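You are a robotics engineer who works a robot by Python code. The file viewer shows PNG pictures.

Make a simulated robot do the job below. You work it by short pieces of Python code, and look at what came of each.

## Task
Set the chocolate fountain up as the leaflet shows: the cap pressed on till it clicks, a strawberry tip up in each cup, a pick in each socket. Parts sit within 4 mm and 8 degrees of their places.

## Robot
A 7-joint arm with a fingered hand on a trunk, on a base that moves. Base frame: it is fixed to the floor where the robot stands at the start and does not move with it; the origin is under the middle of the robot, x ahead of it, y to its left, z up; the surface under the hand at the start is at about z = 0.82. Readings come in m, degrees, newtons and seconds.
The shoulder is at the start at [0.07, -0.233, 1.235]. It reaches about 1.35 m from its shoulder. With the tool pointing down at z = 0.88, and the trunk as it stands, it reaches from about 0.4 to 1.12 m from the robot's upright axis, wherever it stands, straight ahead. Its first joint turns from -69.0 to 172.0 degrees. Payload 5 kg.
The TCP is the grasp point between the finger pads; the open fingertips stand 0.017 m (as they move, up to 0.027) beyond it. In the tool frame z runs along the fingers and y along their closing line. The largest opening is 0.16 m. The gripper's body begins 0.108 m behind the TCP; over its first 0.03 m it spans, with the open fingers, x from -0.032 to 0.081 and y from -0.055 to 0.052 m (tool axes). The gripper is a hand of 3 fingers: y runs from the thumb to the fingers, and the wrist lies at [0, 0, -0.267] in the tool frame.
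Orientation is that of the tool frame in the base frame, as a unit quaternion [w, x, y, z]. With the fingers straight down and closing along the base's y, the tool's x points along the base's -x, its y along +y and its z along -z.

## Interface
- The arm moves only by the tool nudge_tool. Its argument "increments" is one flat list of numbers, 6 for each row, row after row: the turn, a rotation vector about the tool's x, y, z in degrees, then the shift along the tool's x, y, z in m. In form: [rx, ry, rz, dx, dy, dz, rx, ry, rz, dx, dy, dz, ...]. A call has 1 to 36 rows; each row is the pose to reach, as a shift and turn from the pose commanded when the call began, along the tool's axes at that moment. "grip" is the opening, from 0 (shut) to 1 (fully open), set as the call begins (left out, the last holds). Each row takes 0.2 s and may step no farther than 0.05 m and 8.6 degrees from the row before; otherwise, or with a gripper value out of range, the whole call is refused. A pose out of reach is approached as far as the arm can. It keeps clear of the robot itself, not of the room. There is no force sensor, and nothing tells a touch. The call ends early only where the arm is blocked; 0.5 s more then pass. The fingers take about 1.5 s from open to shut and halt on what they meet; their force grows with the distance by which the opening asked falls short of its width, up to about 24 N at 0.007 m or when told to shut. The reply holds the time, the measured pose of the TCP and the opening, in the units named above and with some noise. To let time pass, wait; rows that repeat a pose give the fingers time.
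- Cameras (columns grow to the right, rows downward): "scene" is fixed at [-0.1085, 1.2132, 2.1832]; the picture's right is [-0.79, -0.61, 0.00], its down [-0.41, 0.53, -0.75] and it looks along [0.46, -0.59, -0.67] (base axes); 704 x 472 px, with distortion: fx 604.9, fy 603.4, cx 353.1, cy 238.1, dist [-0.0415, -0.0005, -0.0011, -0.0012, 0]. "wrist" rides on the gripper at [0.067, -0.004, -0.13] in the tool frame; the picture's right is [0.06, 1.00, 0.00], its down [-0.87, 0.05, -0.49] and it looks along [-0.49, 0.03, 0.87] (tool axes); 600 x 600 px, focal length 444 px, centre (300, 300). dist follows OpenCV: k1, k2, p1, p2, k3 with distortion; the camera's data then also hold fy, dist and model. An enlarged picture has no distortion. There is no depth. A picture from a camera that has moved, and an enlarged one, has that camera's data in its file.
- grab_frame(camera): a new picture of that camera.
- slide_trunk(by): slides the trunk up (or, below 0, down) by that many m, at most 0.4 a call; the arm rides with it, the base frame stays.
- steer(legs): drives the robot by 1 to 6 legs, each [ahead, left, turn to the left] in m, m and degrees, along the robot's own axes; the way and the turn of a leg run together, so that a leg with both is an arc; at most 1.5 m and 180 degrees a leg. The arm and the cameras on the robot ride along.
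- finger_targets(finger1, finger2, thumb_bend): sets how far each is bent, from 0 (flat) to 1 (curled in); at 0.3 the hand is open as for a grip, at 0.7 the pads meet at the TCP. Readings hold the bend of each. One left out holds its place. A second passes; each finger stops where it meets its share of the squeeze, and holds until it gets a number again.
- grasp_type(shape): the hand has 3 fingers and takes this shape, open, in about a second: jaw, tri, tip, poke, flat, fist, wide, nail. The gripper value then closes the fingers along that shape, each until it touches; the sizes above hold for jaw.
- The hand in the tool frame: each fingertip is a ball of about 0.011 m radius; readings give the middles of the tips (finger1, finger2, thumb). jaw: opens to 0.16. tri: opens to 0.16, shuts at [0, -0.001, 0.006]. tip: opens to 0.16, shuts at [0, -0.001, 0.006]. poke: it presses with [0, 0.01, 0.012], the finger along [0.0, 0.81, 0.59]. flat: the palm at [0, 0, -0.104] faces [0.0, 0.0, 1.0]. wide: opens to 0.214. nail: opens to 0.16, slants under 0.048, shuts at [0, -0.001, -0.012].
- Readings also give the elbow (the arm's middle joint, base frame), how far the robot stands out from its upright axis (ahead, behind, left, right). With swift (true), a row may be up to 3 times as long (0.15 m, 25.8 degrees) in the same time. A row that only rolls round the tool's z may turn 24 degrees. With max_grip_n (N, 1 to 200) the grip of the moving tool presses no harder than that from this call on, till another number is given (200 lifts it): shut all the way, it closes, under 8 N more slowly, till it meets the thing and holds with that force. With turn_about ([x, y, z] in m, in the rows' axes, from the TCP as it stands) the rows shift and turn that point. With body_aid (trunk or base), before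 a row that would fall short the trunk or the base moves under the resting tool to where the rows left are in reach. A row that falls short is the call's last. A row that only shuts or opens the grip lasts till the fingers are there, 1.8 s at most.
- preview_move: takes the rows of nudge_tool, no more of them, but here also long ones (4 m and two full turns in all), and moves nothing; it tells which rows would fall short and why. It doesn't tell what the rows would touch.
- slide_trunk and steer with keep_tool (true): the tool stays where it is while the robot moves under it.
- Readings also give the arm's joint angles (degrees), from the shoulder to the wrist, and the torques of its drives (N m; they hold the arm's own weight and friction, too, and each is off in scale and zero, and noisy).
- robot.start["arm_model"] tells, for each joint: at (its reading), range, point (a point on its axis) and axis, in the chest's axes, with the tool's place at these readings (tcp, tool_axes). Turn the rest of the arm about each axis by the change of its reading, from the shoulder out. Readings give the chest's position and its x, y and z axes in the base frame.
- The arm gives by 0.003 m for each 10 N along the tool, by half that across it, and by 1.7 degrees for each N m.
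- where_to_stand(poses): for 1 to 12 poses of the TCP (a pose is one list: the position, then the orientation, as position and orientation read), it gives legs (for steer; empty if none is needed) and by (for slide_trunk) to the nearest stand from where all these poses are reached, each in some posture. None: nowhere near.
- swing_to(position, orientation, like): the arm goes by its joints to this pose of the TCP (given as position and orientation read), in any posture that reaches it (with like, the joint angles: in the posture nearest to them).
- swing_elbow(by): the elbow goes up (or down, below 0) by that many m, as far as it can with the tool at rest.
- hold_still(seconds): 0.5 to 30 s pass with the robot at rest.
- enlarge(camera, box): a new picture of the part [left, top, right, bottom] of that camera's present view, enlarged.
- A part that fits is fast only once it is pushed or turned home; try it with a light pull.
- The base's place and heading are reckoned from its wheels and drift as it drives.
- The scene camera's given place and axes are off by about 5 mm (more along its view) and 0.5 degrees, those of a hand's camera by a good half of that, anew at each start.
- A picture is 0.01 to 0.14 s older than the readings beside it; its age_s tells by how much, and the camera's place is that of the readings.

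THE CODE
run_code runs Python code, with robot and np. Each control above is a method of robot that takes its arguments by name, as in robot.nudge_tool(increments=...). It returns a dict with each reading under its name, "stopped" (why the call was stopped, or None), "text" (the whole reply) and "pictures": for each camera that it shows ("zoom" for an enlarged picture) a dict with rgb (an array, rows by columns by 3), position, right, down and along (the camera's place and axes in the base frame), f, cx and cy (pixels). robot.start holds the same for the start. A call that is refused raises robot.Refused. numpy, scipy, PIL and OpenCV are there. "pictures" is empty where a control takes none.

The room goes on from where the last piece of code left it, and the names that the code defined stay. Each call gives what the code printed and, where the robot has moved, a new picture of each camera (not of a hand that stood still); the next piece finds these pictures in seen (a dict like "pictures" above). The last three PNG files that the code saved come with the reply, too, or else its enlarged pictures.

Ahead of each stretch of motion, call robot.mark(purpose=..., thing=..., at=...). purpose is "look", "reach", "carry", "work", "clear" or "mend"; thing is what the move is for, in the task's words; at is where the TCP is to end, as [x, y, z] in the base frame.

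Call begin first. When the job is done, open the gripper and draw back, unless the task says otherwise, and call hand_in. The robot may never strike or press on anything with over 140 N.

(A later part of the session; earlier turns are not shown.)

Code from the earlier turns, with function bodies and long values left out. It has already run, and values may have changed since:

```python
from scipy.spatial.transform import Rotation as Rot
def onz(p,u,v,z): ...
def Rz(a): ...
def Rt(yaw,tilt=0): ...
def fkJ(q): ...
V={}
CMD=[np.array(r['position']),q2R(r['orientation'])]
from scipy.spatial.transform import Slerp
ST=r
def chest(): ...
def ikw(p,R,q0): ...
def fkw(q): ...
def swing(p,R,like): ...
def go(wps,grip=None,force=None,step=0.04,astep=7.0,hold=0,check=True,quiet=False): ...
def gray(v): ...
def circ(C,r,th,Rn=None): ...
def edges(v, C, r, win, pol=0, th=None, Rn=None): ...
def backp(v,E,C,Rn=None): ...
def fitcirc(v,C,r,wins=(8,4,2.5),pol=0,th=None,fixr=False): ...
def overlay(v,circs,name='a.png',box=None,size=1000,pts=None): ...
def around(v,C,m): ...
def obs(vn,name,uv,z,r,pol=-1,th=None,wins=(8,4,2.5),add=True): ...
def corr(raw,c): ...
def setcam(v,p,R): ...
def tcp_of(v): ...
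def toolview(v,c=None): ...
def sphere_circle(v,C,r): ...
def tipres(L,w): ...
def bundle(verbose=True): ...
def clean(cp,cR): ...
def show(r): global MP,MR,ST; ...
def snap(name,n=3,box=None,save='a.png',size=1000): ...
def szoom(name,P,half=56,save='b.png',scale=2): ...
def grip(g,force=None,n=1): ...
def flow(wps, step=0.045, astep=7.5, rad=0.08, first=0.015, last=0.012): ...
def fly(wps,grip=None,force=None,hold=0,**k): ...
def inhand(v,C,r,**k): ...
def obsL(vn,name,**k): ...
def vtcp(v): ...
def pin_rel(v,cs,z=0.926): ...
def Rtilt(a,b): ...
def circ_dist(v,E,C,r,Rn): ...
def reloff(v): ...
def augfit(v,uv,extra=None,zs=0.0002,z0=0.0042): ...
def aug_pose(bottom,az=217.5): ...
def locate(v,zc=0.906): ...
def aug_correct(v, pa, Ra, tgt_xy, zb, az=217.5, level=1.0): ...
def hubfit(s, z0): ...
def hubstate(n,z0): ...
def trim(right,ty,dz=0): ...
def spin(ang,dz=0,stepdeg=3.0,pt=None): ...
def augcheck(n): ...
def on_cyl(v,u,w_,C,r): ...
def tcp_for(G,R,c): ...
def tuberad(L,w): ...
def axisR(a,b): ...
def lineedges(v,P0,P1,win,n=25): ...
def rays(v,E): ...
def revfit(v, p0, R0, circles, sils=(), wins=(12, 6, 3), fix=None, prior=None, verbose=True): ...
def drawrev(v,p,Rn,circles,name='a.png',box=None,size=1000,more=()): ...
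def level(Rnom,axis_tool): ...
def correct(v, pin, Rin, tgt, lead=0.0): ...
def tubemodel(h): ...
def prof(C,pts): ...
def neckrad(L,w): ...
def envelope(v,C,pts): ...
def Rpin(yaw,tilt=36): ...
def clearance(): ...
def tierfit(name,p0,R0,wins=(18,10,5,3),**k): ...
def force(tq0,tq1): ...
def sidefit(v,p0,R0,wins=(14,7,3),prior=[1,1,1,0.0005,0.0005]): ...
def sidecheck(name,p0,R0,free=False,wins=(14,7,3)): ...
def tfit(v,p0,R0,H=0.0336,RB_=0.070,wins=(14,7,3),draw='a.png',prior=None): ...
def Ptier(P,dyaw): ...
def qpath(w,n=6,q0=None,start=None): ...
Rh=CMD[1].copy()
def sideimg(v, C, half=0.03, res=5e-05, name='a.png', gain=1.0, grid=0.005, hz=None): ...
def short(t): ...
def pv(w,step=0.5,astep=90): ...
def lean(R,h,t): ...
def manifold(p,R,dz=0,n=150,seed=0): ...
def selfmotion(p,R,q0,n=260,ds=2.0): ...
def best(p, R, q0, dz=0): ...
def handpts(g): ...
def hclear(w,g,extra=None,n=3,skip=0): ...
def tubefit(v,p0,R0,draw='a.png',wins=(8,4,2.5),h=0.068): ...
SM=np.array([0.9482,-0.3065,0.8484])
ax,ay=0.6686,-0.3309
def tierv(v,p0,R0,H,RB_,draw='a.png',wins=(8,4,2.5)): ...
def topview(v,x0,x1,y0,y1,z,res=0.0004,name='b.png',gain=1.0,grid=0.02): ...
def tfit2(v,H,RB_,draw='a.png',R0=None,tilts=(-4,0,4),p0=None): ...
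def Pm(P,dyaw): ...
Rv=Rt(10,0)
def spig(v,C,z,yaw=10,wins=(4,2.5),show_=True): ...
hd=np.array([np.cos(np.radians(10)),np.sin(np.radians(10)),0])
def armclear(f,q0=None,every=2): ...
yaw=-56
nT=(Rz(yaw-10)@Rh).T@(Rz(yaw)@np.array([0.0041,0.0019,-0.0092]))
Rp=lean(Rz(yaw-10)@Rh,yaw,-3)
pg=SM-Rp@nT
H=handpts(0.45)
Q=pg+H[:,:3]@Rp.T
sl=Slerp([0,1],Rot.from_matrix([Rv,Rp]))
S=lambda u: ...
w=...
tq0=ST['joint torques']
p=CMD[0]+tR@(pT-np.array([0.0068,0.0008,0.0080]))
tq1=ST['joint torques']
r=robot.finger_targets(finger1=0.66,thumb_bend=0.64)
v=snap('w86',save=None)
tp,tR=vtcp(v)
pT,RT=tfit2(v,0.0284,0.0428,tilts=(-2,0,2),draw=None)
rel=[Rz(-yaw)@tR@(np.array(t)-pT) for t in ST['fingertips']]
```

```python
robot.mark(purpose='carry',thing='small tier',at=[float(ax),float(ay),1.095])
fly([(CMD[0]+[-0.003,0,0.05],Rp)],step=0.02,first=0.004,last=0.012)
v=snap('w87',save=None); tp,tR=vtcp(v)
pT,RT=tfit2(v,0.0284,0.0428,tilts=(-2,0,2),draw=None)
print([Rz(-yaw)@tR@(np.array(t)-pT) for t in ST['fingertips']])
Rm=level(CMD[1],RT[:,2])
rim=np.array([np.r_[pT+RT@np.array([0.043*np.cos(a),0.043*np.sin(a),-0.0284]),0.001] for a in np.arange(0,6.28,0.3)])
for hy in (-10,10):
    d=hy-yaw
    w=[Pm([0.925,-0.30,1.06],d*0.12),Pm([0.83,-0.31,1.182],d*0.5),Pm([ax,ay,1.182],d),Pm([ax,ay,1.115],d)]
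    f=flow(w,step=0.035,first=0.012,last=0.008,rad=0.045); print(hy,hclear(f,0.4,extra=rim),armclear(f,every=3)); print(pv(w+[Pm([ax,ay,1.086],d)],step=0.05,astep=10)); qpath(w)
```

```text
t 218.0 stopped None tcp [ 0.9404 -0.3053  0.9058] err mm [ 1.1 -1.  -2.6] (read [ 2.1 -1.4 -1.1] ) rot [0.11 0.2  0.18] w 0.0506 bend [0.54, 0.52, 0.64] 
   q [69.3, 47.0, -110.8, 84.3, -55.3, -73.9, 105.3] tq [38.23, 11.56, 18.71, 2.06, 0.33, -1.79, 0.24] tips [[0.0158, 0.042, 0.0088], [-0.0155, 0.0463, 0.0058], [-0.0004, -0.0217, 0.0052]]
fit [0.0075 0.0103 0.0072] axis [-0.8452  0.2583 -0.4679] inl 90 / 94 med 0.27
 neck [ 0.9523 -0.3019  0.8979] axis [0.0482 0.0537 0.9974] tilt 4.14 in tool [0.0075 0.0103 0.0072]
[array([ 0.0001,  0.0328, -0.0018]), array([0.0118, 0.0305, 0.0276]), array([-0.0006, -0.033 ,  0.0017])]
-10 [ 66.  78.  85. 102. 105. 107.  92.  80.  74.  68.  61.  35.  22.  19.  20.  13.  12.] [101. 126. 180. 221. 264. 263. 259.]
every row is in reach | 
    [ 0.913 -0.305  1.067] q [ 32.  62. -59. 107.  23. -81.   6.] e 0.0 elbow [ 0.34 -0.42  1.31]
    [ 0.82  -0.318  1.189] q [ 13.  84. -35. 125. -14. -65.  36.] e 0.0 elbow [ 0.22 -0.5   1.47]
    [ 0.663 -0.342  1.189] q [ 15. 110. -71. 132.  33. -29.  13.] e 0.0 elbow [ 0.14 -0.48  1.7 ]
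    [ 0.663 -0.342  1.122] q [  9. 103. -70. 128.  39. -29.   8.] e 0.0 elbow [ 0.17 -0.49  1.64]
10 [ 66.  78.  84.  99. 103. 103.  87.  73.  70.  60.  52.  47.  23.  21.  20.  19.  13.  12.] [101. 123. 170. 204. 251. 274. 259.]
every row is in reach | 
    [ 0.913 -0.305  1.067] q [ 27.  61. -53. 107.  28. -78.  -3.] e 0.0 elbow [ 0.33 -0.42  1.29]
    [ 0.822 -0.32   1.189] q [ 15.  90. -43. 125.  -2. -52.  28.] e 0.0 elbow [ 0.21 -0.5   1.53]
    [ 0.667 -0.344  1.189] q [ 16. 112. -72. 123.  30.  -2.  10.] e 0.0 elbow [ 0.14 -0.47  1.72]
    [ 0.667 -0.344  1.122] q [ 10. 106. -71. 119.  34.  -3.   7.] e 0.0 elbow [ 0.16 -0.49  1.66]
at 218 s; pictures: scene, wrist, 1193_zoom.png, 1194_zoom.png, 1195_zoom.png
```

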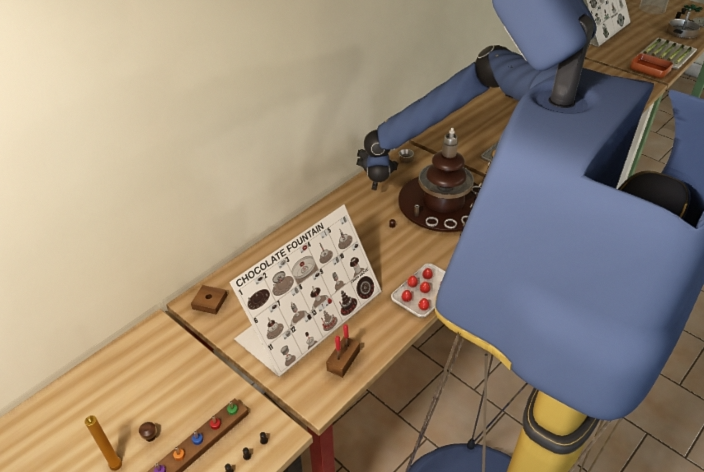

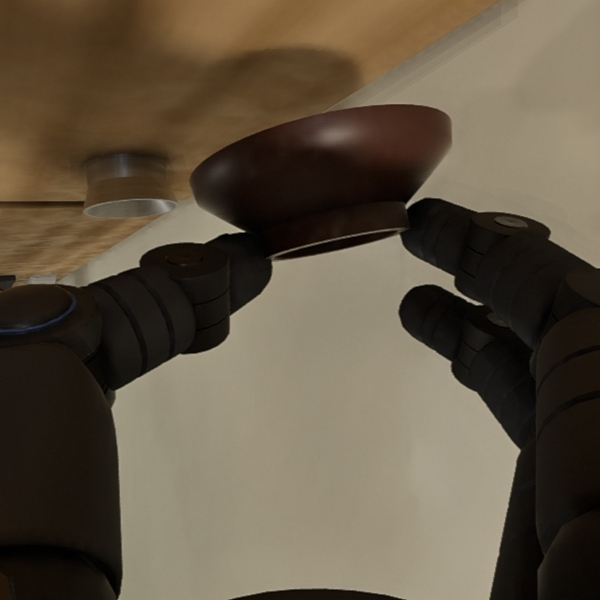

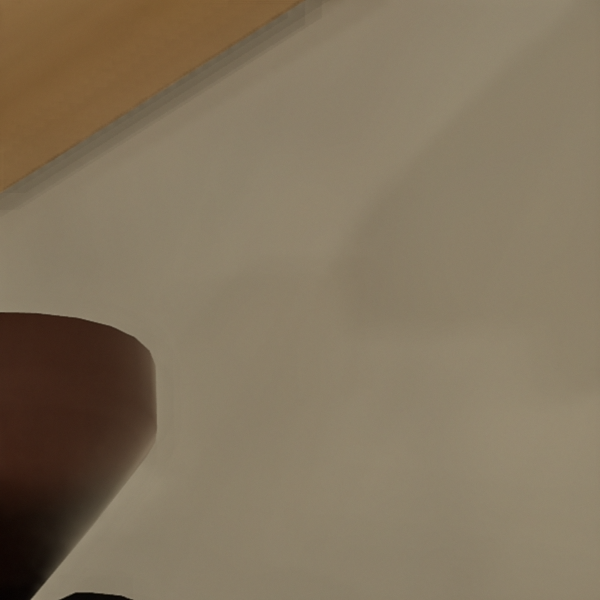

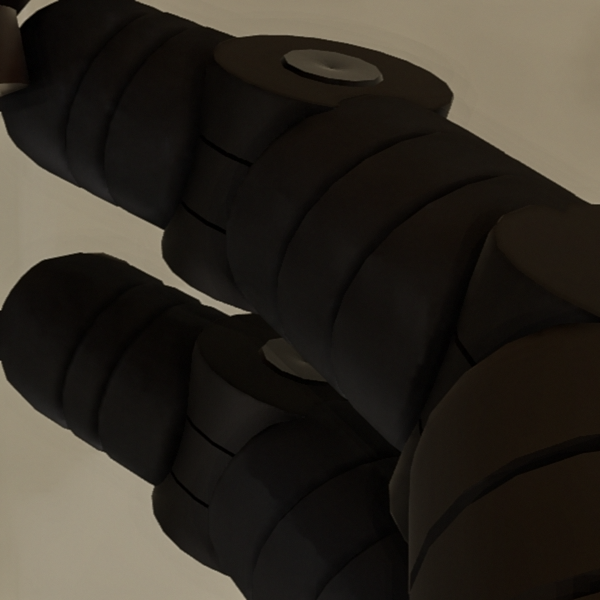

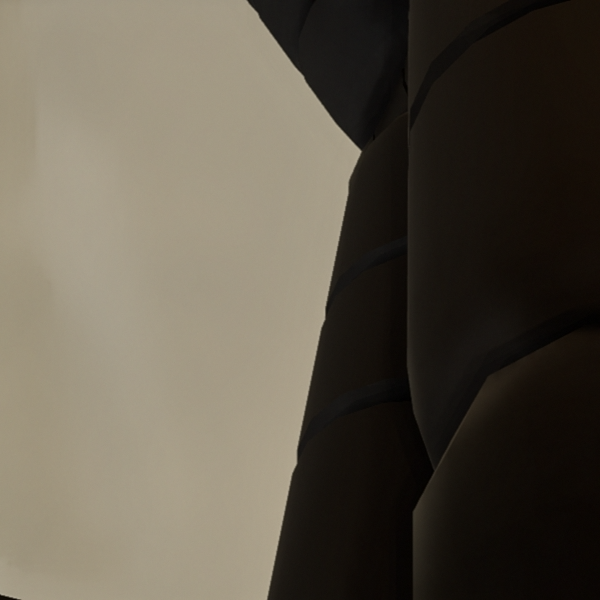

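```python
d=0-yaw
w=[Pm([0.925,-0.30,1.06],d*0.12),Pm([0.83,-0.31,1.182],d*0.5),Pm([ax,ay,1.182],d),Pm([ax,ay,1.156],d)]
fly(w,step=0.035,first=0.012,last=0.008,rad=0.045)
v=snap('w88',save=None); tp,tR=vtcp(v)
pT,RT=tfit2(v,0.0284,0.0428,R0=RT,tilts=(-2,0,2),draw=None)
sp,Rn=revfit(v,np.array([ax,ay,1.0988]),np.eye(3),[(0,0.0179,'all',0),(0,0.0197,'all',0),(-0.023,0.0245,(-70,70),0)],[(-0.02,-0.004,0.0205)],wins=(14,8,4,2),prior=[1,1,1,0.0005,0.0005])
drawrev(v,sp,Rn,[(0,0.0179),(0,0.0197),(-0.023,0.0245)],box=around(v,sp+[0,0,0.015],0.06));
```

```text
t 221.6 stopped None tcp [ 0.6649 -0.3423  1.1622] err mm [-0.   0.9 -0.9] (read [ 0.1  0.2 -1.7] ) rot [-0.16 -0.13 -0.32] w 0.0508 bend [0.54, 0.52, 0.64] 
   q [88.2, 112.4, -121.8, 127.6, 3.3, -14.9, 2.4] tq [-7.41, 3.37, 21.07, 6.36, 3.54, 0.05, 0.24] tips [[0.0158, 0.042, 0.0088], [-0.0155, 0.0463, 0.0058], [-0.0004, -0.0217, 0.0052]]
fit [0.008  0.0103 0.0076] axis [-0.844   0.2665 -0.4655] inl 87 / 94 med 0.25
 neck [ 0.6688 -0.3299  1.1545] axis [0.     0.0111 0.9999] tilt 0.64 in tool [0.008  0.0103 0.0076]
fit [ 0.6676 -0.3315  1.0996] axis [0.0013 0.     1.    ] inl 268 / 269 med 0.26
at 222 s; pictures: scene, wrist, a.png
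```

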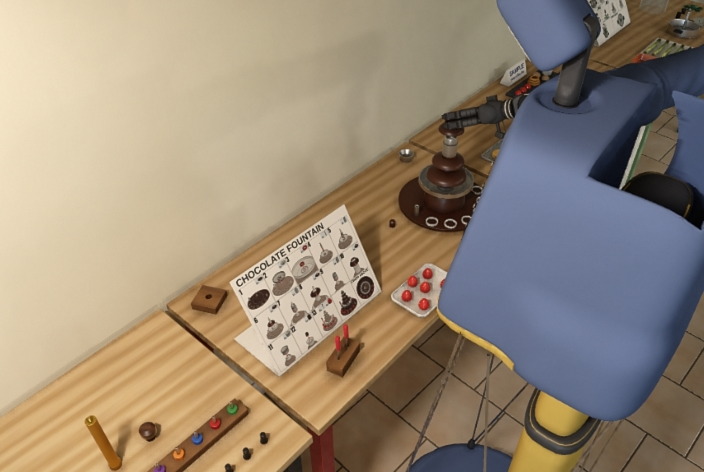

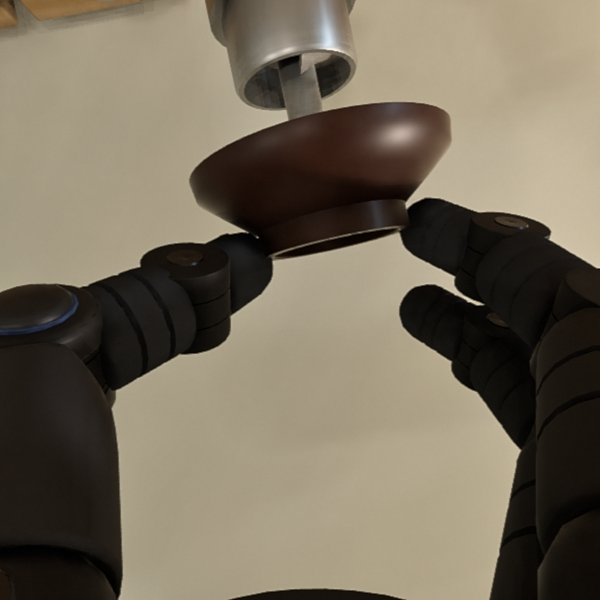

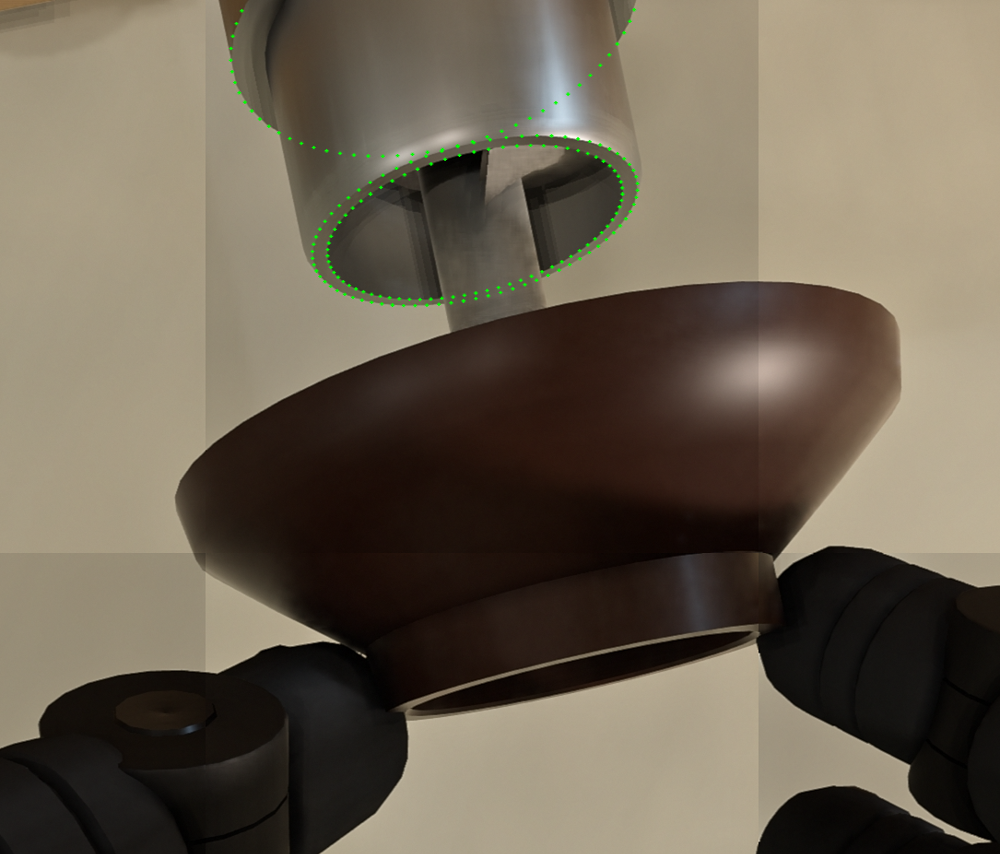

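```python
pc,Rc_=correct(v,pT,RT,np.r_[sp[:2],sp[2]+0.013])
fly([(pc,Rc_)],step=0.02,first=0.008,last=0.006)
go([(pc+[0,0,-0.008],Rc_,0.002),(pc+[0,0,-0.018],Rc_,0.0034)])
v=snap('w89',save=None); tp,tR=vtcp(v)
pT,RT=tfit2(v,0.0284,0.0428,R0=RT,tilts=(-2,0,2),draw=None)
sideimg(v,[0.668,-0.3315,1.095],0.06,hz=0.04,res=0.0001);
```

```text
t 222.8 stopped None tcp [ 0.6639 -0.3449  1.1204] err mm [ 0.2 -0.1 -0.6] (read [ 0.7  0.5 -0.9] ) rot [ 0.03 -0.02 -0.08] w 0.0508 bend [0.54, 0.52, 0.64] 
   q [88.5, 109.7, -128.2, 124.7, 9.5, -13.5, 0.7] tq [-6.01, 2.76, 20.38, 6.79, 3.53, 0.12, 0.22] tips [[0.0158, 0.042, 0.0088], [-0.0155, 0.0463, 0.0058], [-0.0004, -0.0217, 0.0052]]
t 224.6 stopped None tcp [ 0.6641 -0.3447  1.1014] err mm [ 0.4  0.1 -1.6] (read [-0.6  0.2  0.4] ) rot [ 0.07  0.06 -0.01] w 0.0508 bend [0.54, 0.52, 0.64] 
   q [83.0, 107.2, -127.1, 123.6, 14.5, -13.4, 0.8] tq [-3.99, 6.99, 19.11, 6.03, 3.67, 0.08, 0.19] tips [[0.0158, 0.042, 0.0088], [-0.0155, 0.0463, 0.0058], [-0.0004, -0.0217, 0.0052]]
fit [0.0081 0.0105 0.009 ] axis [-0.8479  0.2644 -0.4595] inl 97 / 99 med 0.22
 neck [ 0.6692 -0.3319  1.0932] axis [ 0.0102 -0.0069  0.9999] tilt 0.7 in tool [0.0081 0.0105 0.009 ]
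right [ 0.0512 -0.9987  0.    ] towards [0.9987 0.0512 0.    ]
at 225 s; pictures: scene, wrist, a.png
```

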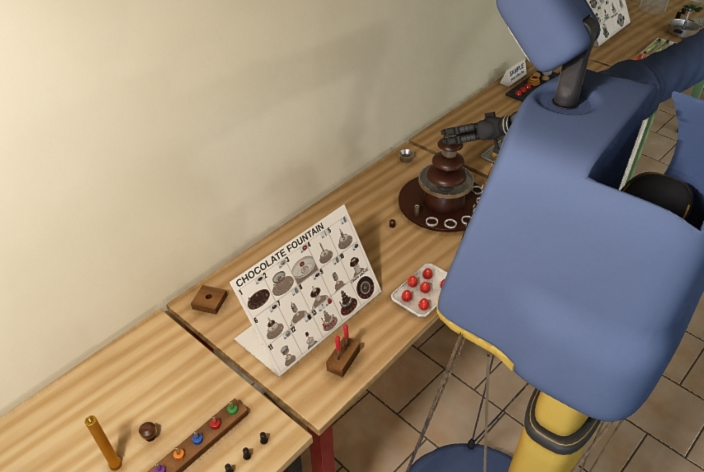

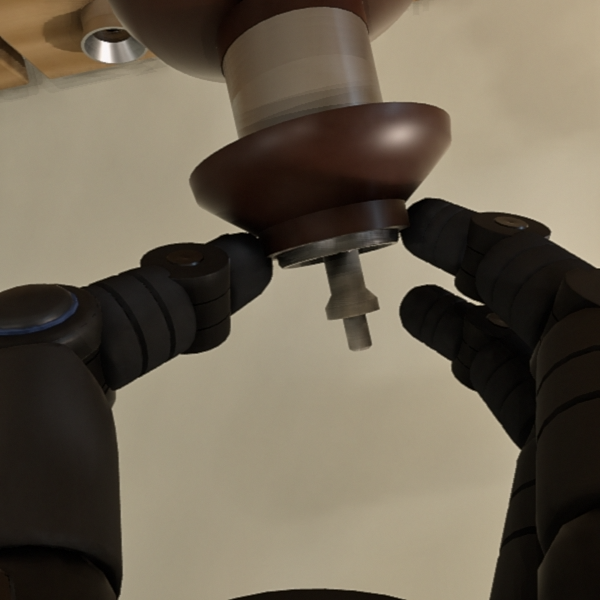

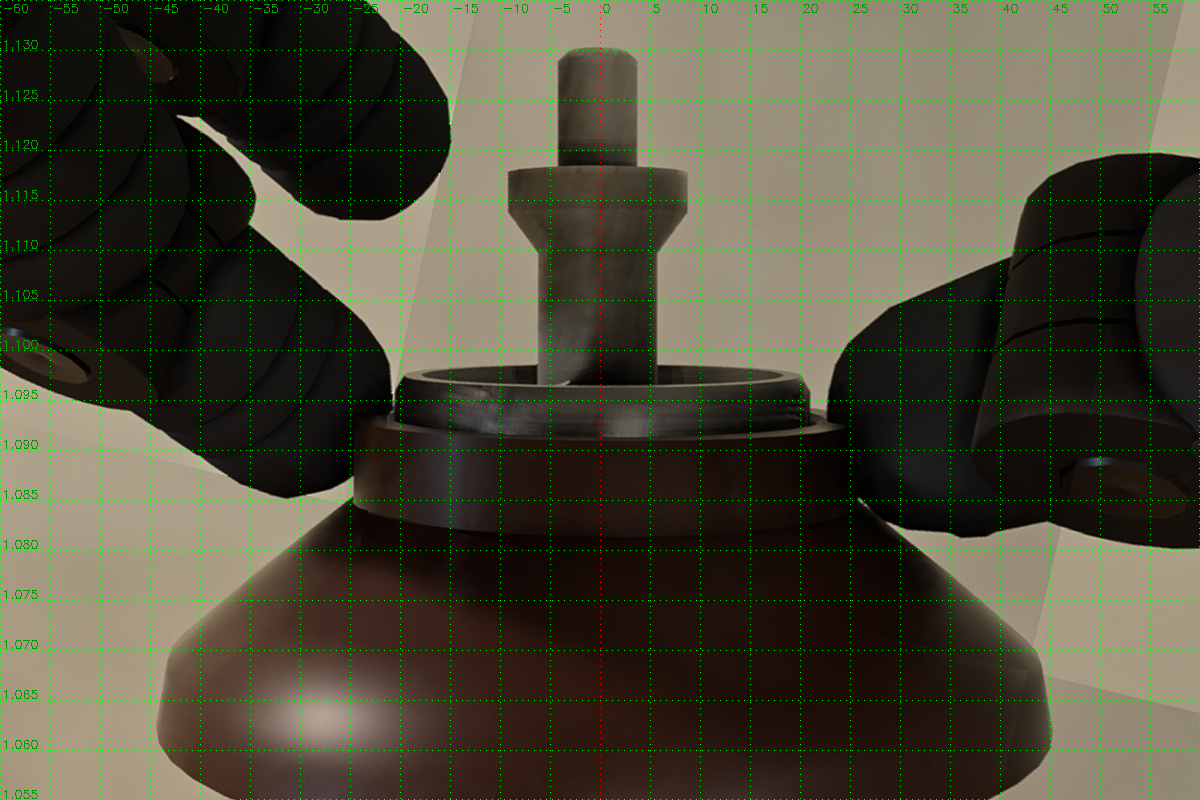

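```python
p=CMD[0].copy(); R=CMD[1]
go([(p+[0,0,-0.0066],R,0.0033),(p+[0,0,-0.0088],R,0.0011)])
v=snap('w90',save=None); tp,tR=vtcp(v)
pT2,RT2=tfit2(v,0.0284,0.0428,R0=RT,tilts=(-2,0,2),draw=None)
sideimg(v,[0.668,-0.3315,1.095],0.06,hz=0.04,res=0.00012);
CR=np.array([0.9281,-0.4795,0.8484])
sideimg(V['w87'],[CR[0],CR[1],0.835],0.04,hz=0.028,res=0.0001,name='b.png',gain=1.4);
TOWER=[(0.17,0.845),(0.10,0.926),(0.075,0.955),(0.062,0.965),(0.056,1.012),(0.043,1.067),(0.025,1.086),(0.0205,1.099),(0.009,1.131)]; OBST=[]
Rv=Rt(0,0); pC=np.r_[CR[:2],0.8415]-Rv[:,1]*0.001
sl=Slerp([0,1],Rot.from_matrix([CMD[1],Rv])); S=lambda u:sl([u])[0].as_matrix()
w=[(CMD[0]+[-0.005,0.008,0.08],S(0.05)),(np.array([0.79,-0.42,1.165]),S(0.5)),(pC+[-0.008,0.004,0.10],S(0.97)),(pC,Rv)]
f=flow(w,rad=0.04,first=0.012,last=0.008); print(hclear(f,0.52),armclear(f,every=3)); print(pv(w,step=0.06,astep=15))
```

```text
t 225.5 stopped None tcp [ 0.6645 -0.3444  1.093 ] err mm [ 0.8  0.5 -1.2] (read [0.4 0.8 0.2] ) rot [ 0.12  0.12 -0.11] w 0.0508 bend [0.54, 0.52, 0.64] 
   q [80.0, 105.3, -126.9, 122.6, 17.8, -13.4, 0.8] tq [-3.27, 10.58, 18.68, 6.29, 3.43, 0.03, 0.19] tips [[0.0158, 0.042, 0.0088], [-0.0155, 0.0463, 0.0058], [-0.0004, -0.0217, 0.0052]]
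fit [0.008  0.0105 0.009 ] axis [-0.8453  0.2687 -0.4618] inl 92 / 94 med 0.17
 neck [ 0.6696 -0.3316  1.0848] axis [ 0.0083 -0.0029  1.    ] tilt 0.5 in tool [0.008  0.0105 0.009 ]
right [ 0.0474 -0.9989  0.    ] towards [0.9989 0.0474 0.    ]
right [-0.977  -0.2131  0.    ] towards [ 0.2131 -0.977   0.    ]
[  9.  18.  26.  35.  37.  54.  76.  96. 102. 108. 117. 126. 110.  91.  82.  78.  77.] [255. 274. 268. 237. 193. 137. 128.]
every row is in reach |
at 226 s; pictures: scene, wrist, a.png, b.png
```

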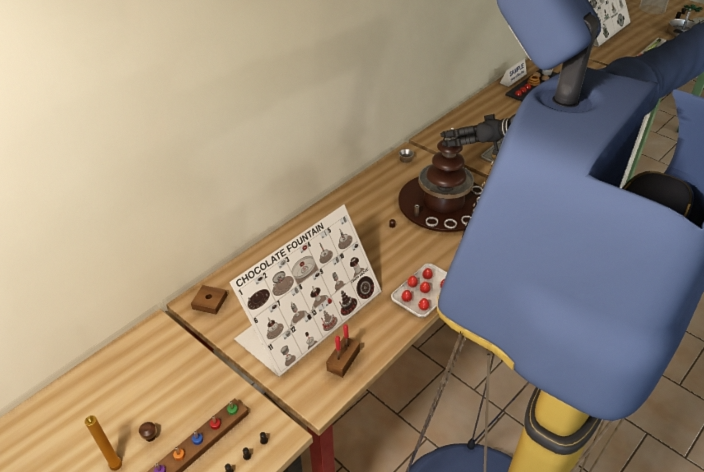

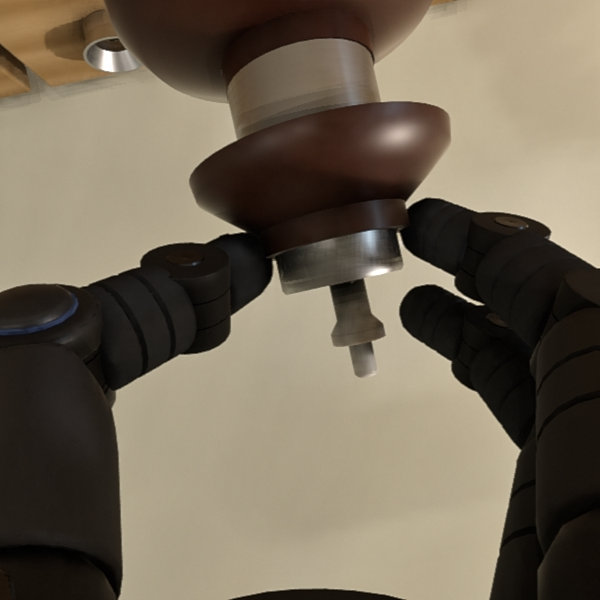

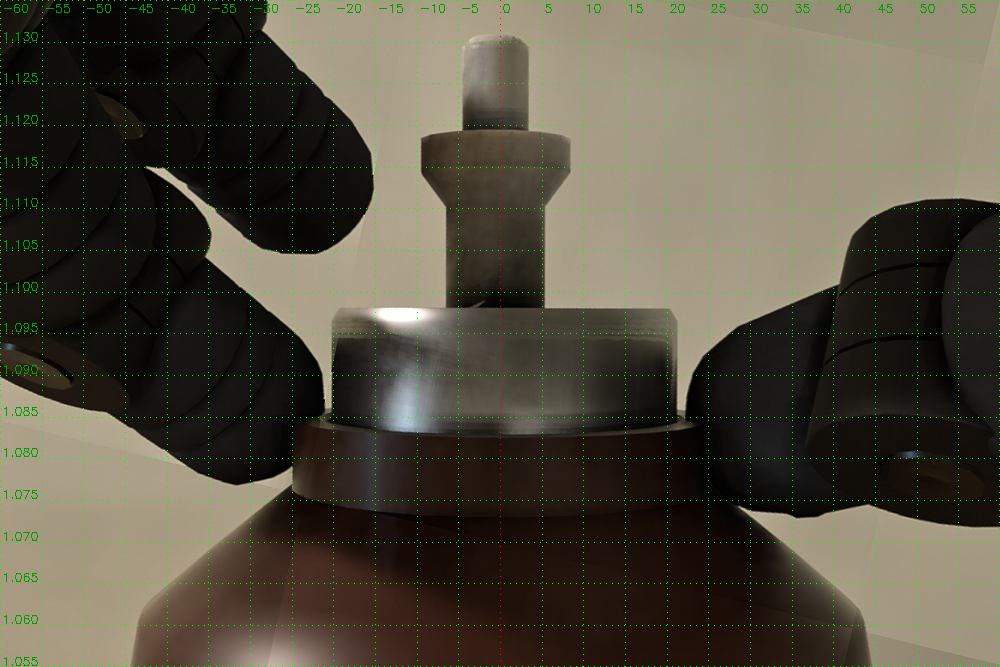

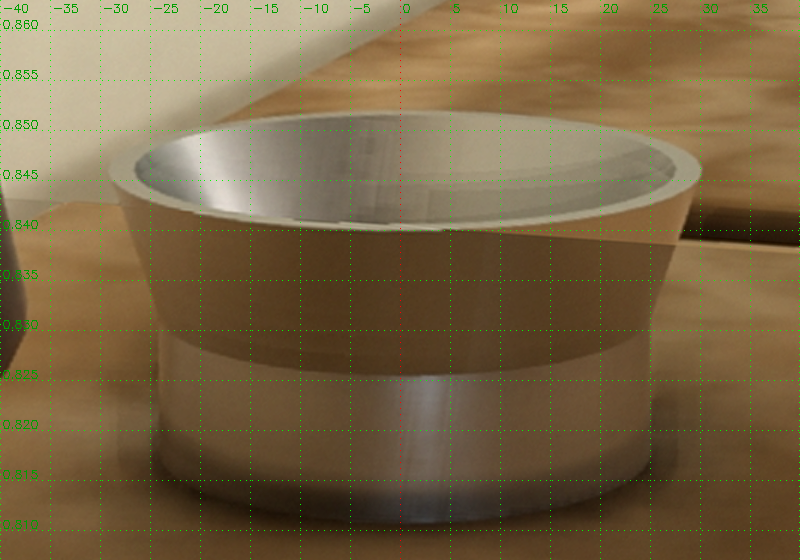

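```python
robot.mark(purpose='clear',thing='small tier',at=list(map(float,w[0][0])))
go([(CMD[0],CMD[1])],grip=0.54,force=12,hold=3)
v=snap('w91',save=None); sideimg(v,[0.668,-0.3315,1.09],0.06,hz=0.045,res=0.00012,name='b.png')
tips=np.array(ST['fingertips']); assert tips[2,1]<-0.04 and tips[0,1]>0.048, tips
robot.mark(purpose='reach',thing='crown',at=list(map(float,pC)))
w[-1]=(pC+[0,0,0.003],Rv)
fly(w,rad=0.04,first=0.012,last=0.008)
v=snap('w92',save=None); tq0=ST['joint torques']
f=fitcirc(v,CR,0.0295,wins=(14,7,2.5)); print(f['C'],f['r'],f['n'],f['rms'])
overlay(v,[(f['C'],f['r']),(f['C'],0.027),(np.r_[f['C'][:2],0.82],0.0245)],box=around(v,f['C'],0.06));
tp,tR=vtcp(v); print('in tool',tR.T@(f['C']-tp))
```

```text
t 227.3 stopped None tcp [ 0.6641 -0.3442  1.0927] err mm [ 0.4  0.7 -1.5] (read [-0.1  1.  -0.1] ) rot [ 0.12  0.1  -0.13] w 0.0877 bend [0.48, 0.48, 0.48] 
   q [80.0, 105.3, -127.0, 122.7, 17.9, -13.5, 0.8] tq [-3.53, 9.98, 18.75, 6.18, 3.53, 0.17, 0.21] tips [[0.0151, 0.0534, 0.007], [-0.0153, 0.0549, 0.0069], [-0.0001, -0.055, 0.0047]]
right [ 0.0452 -0.999   0.    ] towards [0.999  0.0452 0.    ]
t 231.2 stopped None tcp [ 0.9305 -0.481   0.8444] err mm [ 2.4 -0.5 -0.1] (read [ 2.4 -1.7 -0.5] ) rot [ 0.28 -0.13  0.02] w 0.0872 bend [0.48, 0.48, 0.48] 
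   q [69.9, 43.8, -103.9, 29.1, -62.3, 16.1, -9.1] tq [43.19, 14.51, 11.27, -4.08, 0.44, -0.11, 0.15] tips [[0.0151, 0.0534, 0.007], [-0.0152, 0.0545, 0.0067], [-0.0001, -0.055, 0.0047]]
[ 0.9284 -0.4786  0.8484] 0.02964343671683669 89 0.3150210590013872
in tool [ 0.0021  0.0024 -0.004 ]
at 231 s; pictures: scene, wrist, b.png, a.png
```

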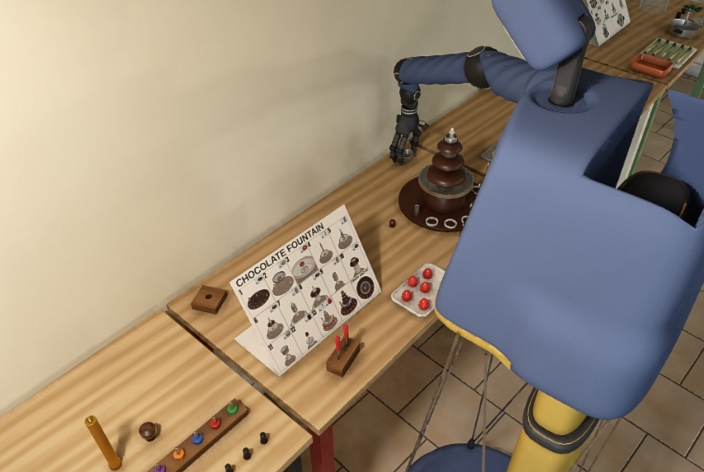

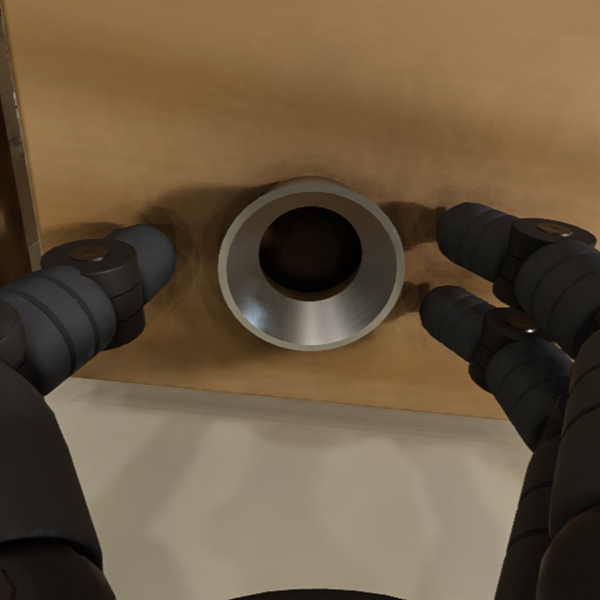

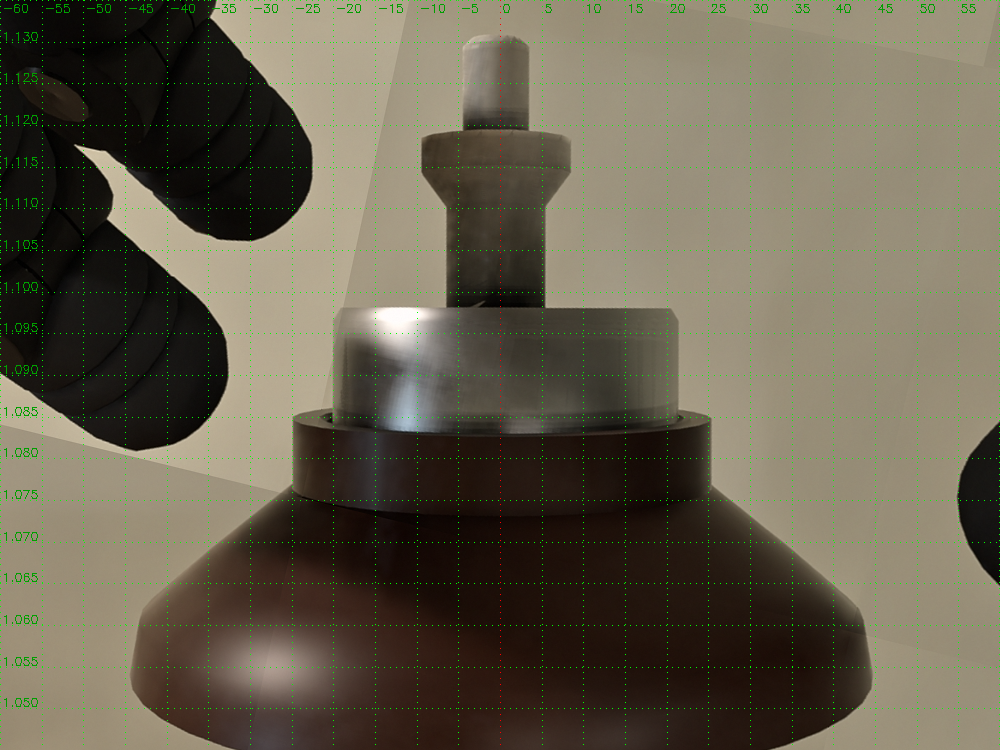

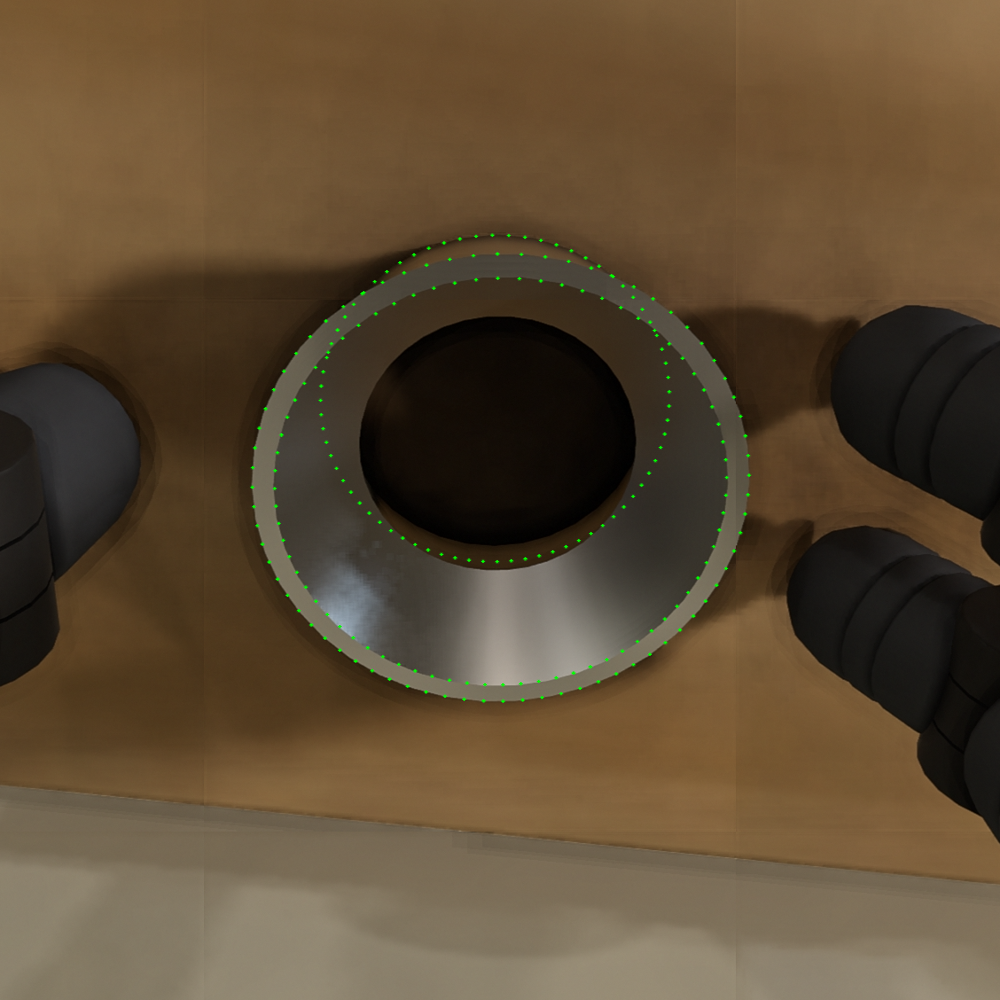

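```python
p=CMD[0]+Rv@np.array([0.0021,0.0014,0.0032])
go([(p,Rv)],grip=0,force=10,hold=8)
v=snap('w93',save=None)
def crownfit(v,p0,R0,draw='a.png',wins=(12,6,3,2)):
    tv=toolview(v); tp,tR=vtcp(v)
    cs=[(0.0285,0.0296,'all',0),(0.0285,0.027,'all',0),(CZ,CRI,'all',0)]
    p,Rn=revfit(tv,p0,R0,cs,[],wins=wins)
    a=tR@Rn[:,2]; print(' bottom',tp+tR@p,'axis',a,'tilt',np.degrees(np.arccos(a[2])).round(2))
    if draw: drawrev(tv,p,Rn,[c[:2] for c in cs]+[(0,0.0245)],draw,box=around(tv,p+Rn[:,2]*0.02,0.05))
    return p,Rn
v0=V['w92']; C0=np.array([0.9284,-0.4786])
for z in (0.834,0.835,0.836,0.837):
    g=fitcirc(v0,np.r_[C0,z],0.0179,wins=(12,6,2.5)); print(z,g['C'],g['r'],g['n'],g['rms'])
```

```text
t 233.3 stopped None tcp [ 0.9293 -0.4809  0.8395] err mm [ 3.3 -1.8 -1.8] (read [ 2.1 -1.5 -0.8] ) rot [ 0.08 -0.23  0.04] w 0.0407 bend [0.6, 0.6, 0.6] 
   q [69.6, 44.1, -103.7, 29.7, -62.0, 15.7, -8.8] tq [42.6, 16.16, 11.36, -3.67, 0.48, -0.32, 0.22] tips [[0.0153, 0.0313, 0.0059], [-0.0145, 0.0308, 0.0055], [0.0001, -0.0322, 0.0047]]
0.834 [ 0.9283 -0.4786  0.834 ] 0.018015676204031286 90 0.20699452181430453
0.835 [ 0.9278 -0.4786  0.835 ] 0.01788873487349868 90 0.21210737225239557
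0.836 [ 0.9274 -0.4787  0.836 ] 0.01776089445885762 90 0.20828023837091808
0.837 [ 0.9269 -0.4787  0.837 ] 0.01763348315562574 90 0.20820738599023642
at 233 s; pictures: scene, wrist, 1282_zoom.png, 1283_zoom.png, 1284_zoom.png
```

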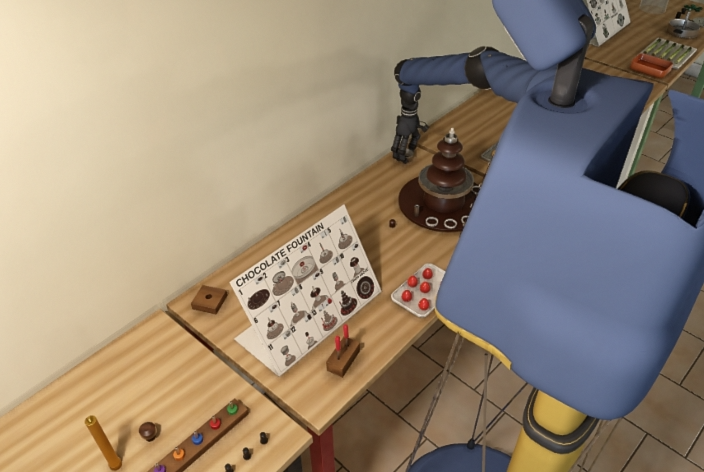

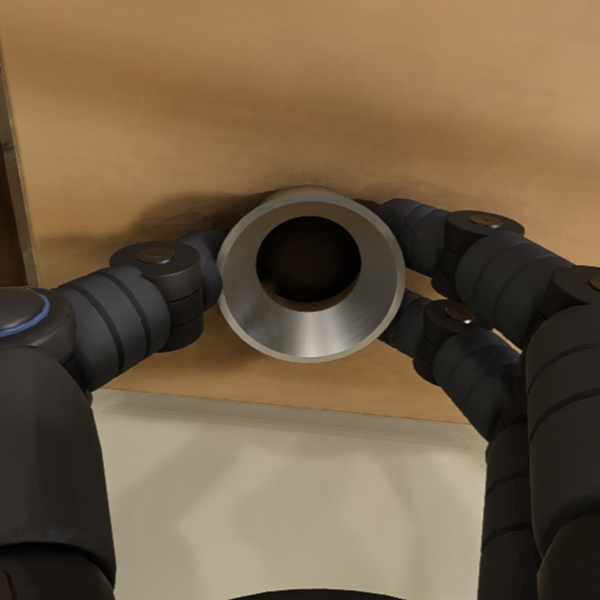

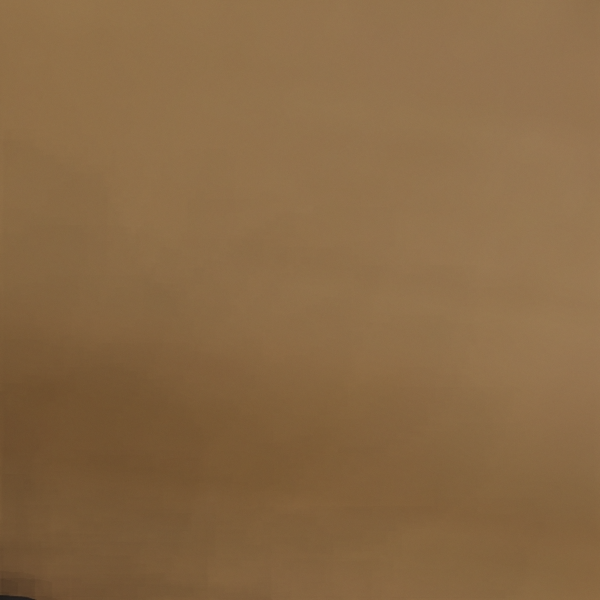

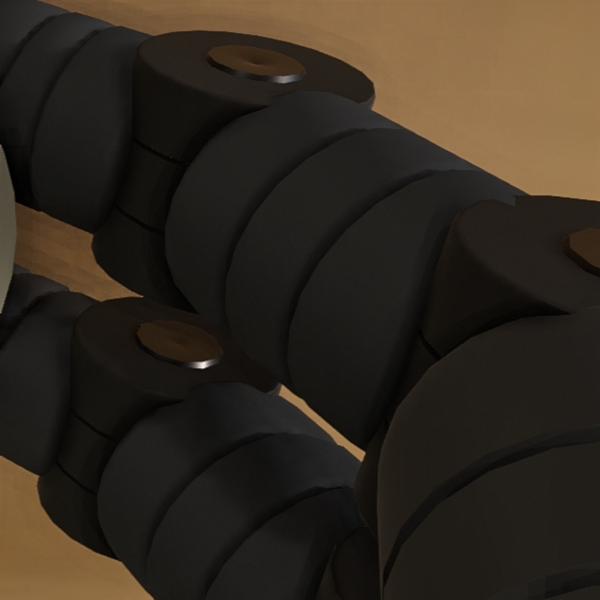

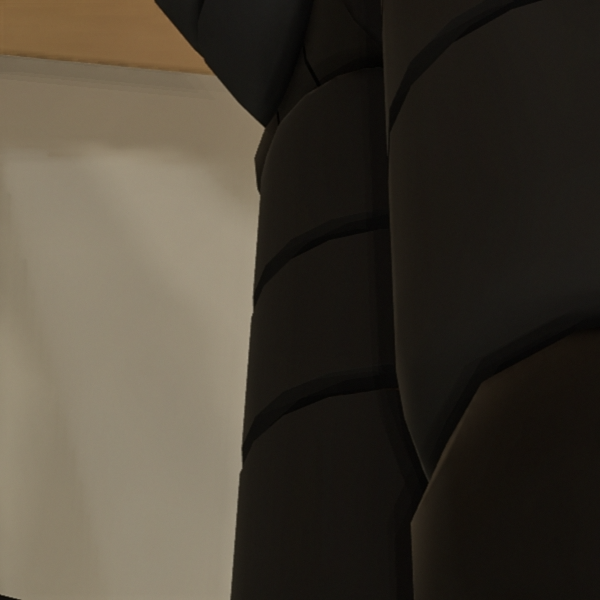

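```python
CZ,CRI=0.0139,0.01803
pK,RK=crownfit(V['w93'],np.array([0,0.001,0.0208]),np.diag([1.,-1,-1]),draw=None); print(pK)
robot.mark(purpose='carry',thing='crown',at=[float(ax),float(ay),1.106])
Rv2=Rt(5,0); top=np.array([ax-0.0005,ay,1.148])-Rv2@pK
w=[(CMD[0]+[-0.005,0.003,0.10],Rv),(np.array([0.80,-0.405,top[2]+0.002]),Rv2),(top,Rv2)]
f=flow(w,rad=0.07,last=0.010); cr=np.array([np.r_[pK+[0.0245*np.cos(a),0.0245*np.sin(a),0],0.001] for a in np.arange(0,6.28,0.5)]); print(hclear(f,0.27,extra=cr))
fly(w,step=0.045,rad=0.07,first=0.01,last=0.010)
v=snap('w94',save=None); pK,RK=crownfit(v,pK,RK,draw='b.png'); print(pK)
tp,tR=vtcp(v)
sp=spig(v,[0.668,-0.3313],1.0985,wins=(10,5,2.5))
f=fitcirc(v,[0.668,-0.3313,1.062],0.0425,wins=(10,5,2.5),th=np.radians(np.arange(185-100,185+100,3.))); print('tier',f['C'],f['r'],f['n'],f['rms'])
overlay(v,[(sp,0.0197),(sp,0.0179),(np.r_[sp[:2],1.0852],0.025),(f['C'],f['r']),(tp+tR@pK,0.0245)],box=around(v,[ax,ay,1.11],0.06));
```

```text
fit [0.0003 0.0016 0.0198] axis [ 0.0108  0.0135 -0.9999] inl 343 / 343 med 0.25
 bottom [ 0.9291 -0.4793  0.8197] axis [-0.0148  0.012   0.9998] tilt 1.09
[0.0003 0.0016 0.0198]
[ 83.  88.  96. 114. 132. 133. 118. 107.  98.  66.  34.  16.  16.  18.]
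t 236.7 stopped None tcp [ 0.6703 -0.3327  1.1675] err mm [ 1.8 -0.3 -0.3] (read [ 0.7 -1.1 -0.5] ) rot [ 0.22 -0.13 -0.4 ] w 0.0406 bend [0.6, 0.6, 0.6] 
   q [114.3, 82.3, -118.6, 111.6, -84.5, 1.0, 23.7] tq [16.97, -19.11, 23.11, 0.19, 0.31, -0.24, 0.18] tips [[0.0153, 0.0313, 0.0059], [-0.0145, 0.0302, 0.0064], [0.0001, -0.0322, 0.0047]]
fit [0.0004 0.0016 0.0193] axis [-0.0017  0.0156 -0.9999] inl 332 / 333 med 0.26
 bottom [ 0.6699 -0.3312  1.1483] axis [-0.0018  0.0119  0.9999] tilt 0.69
[0.0004 0.0016 0.0193]
fit [ 0.6679 -0.3317  1.0984] axis [-0. -0.  1.] inl 62 / 75 med 0.65
tier [ 0.6692 -0.3317  1.062 ] 0.04252768238636392 40 0.3406239254993156
at 237 s; pictures: scene, wrist, b.png, a.png
```

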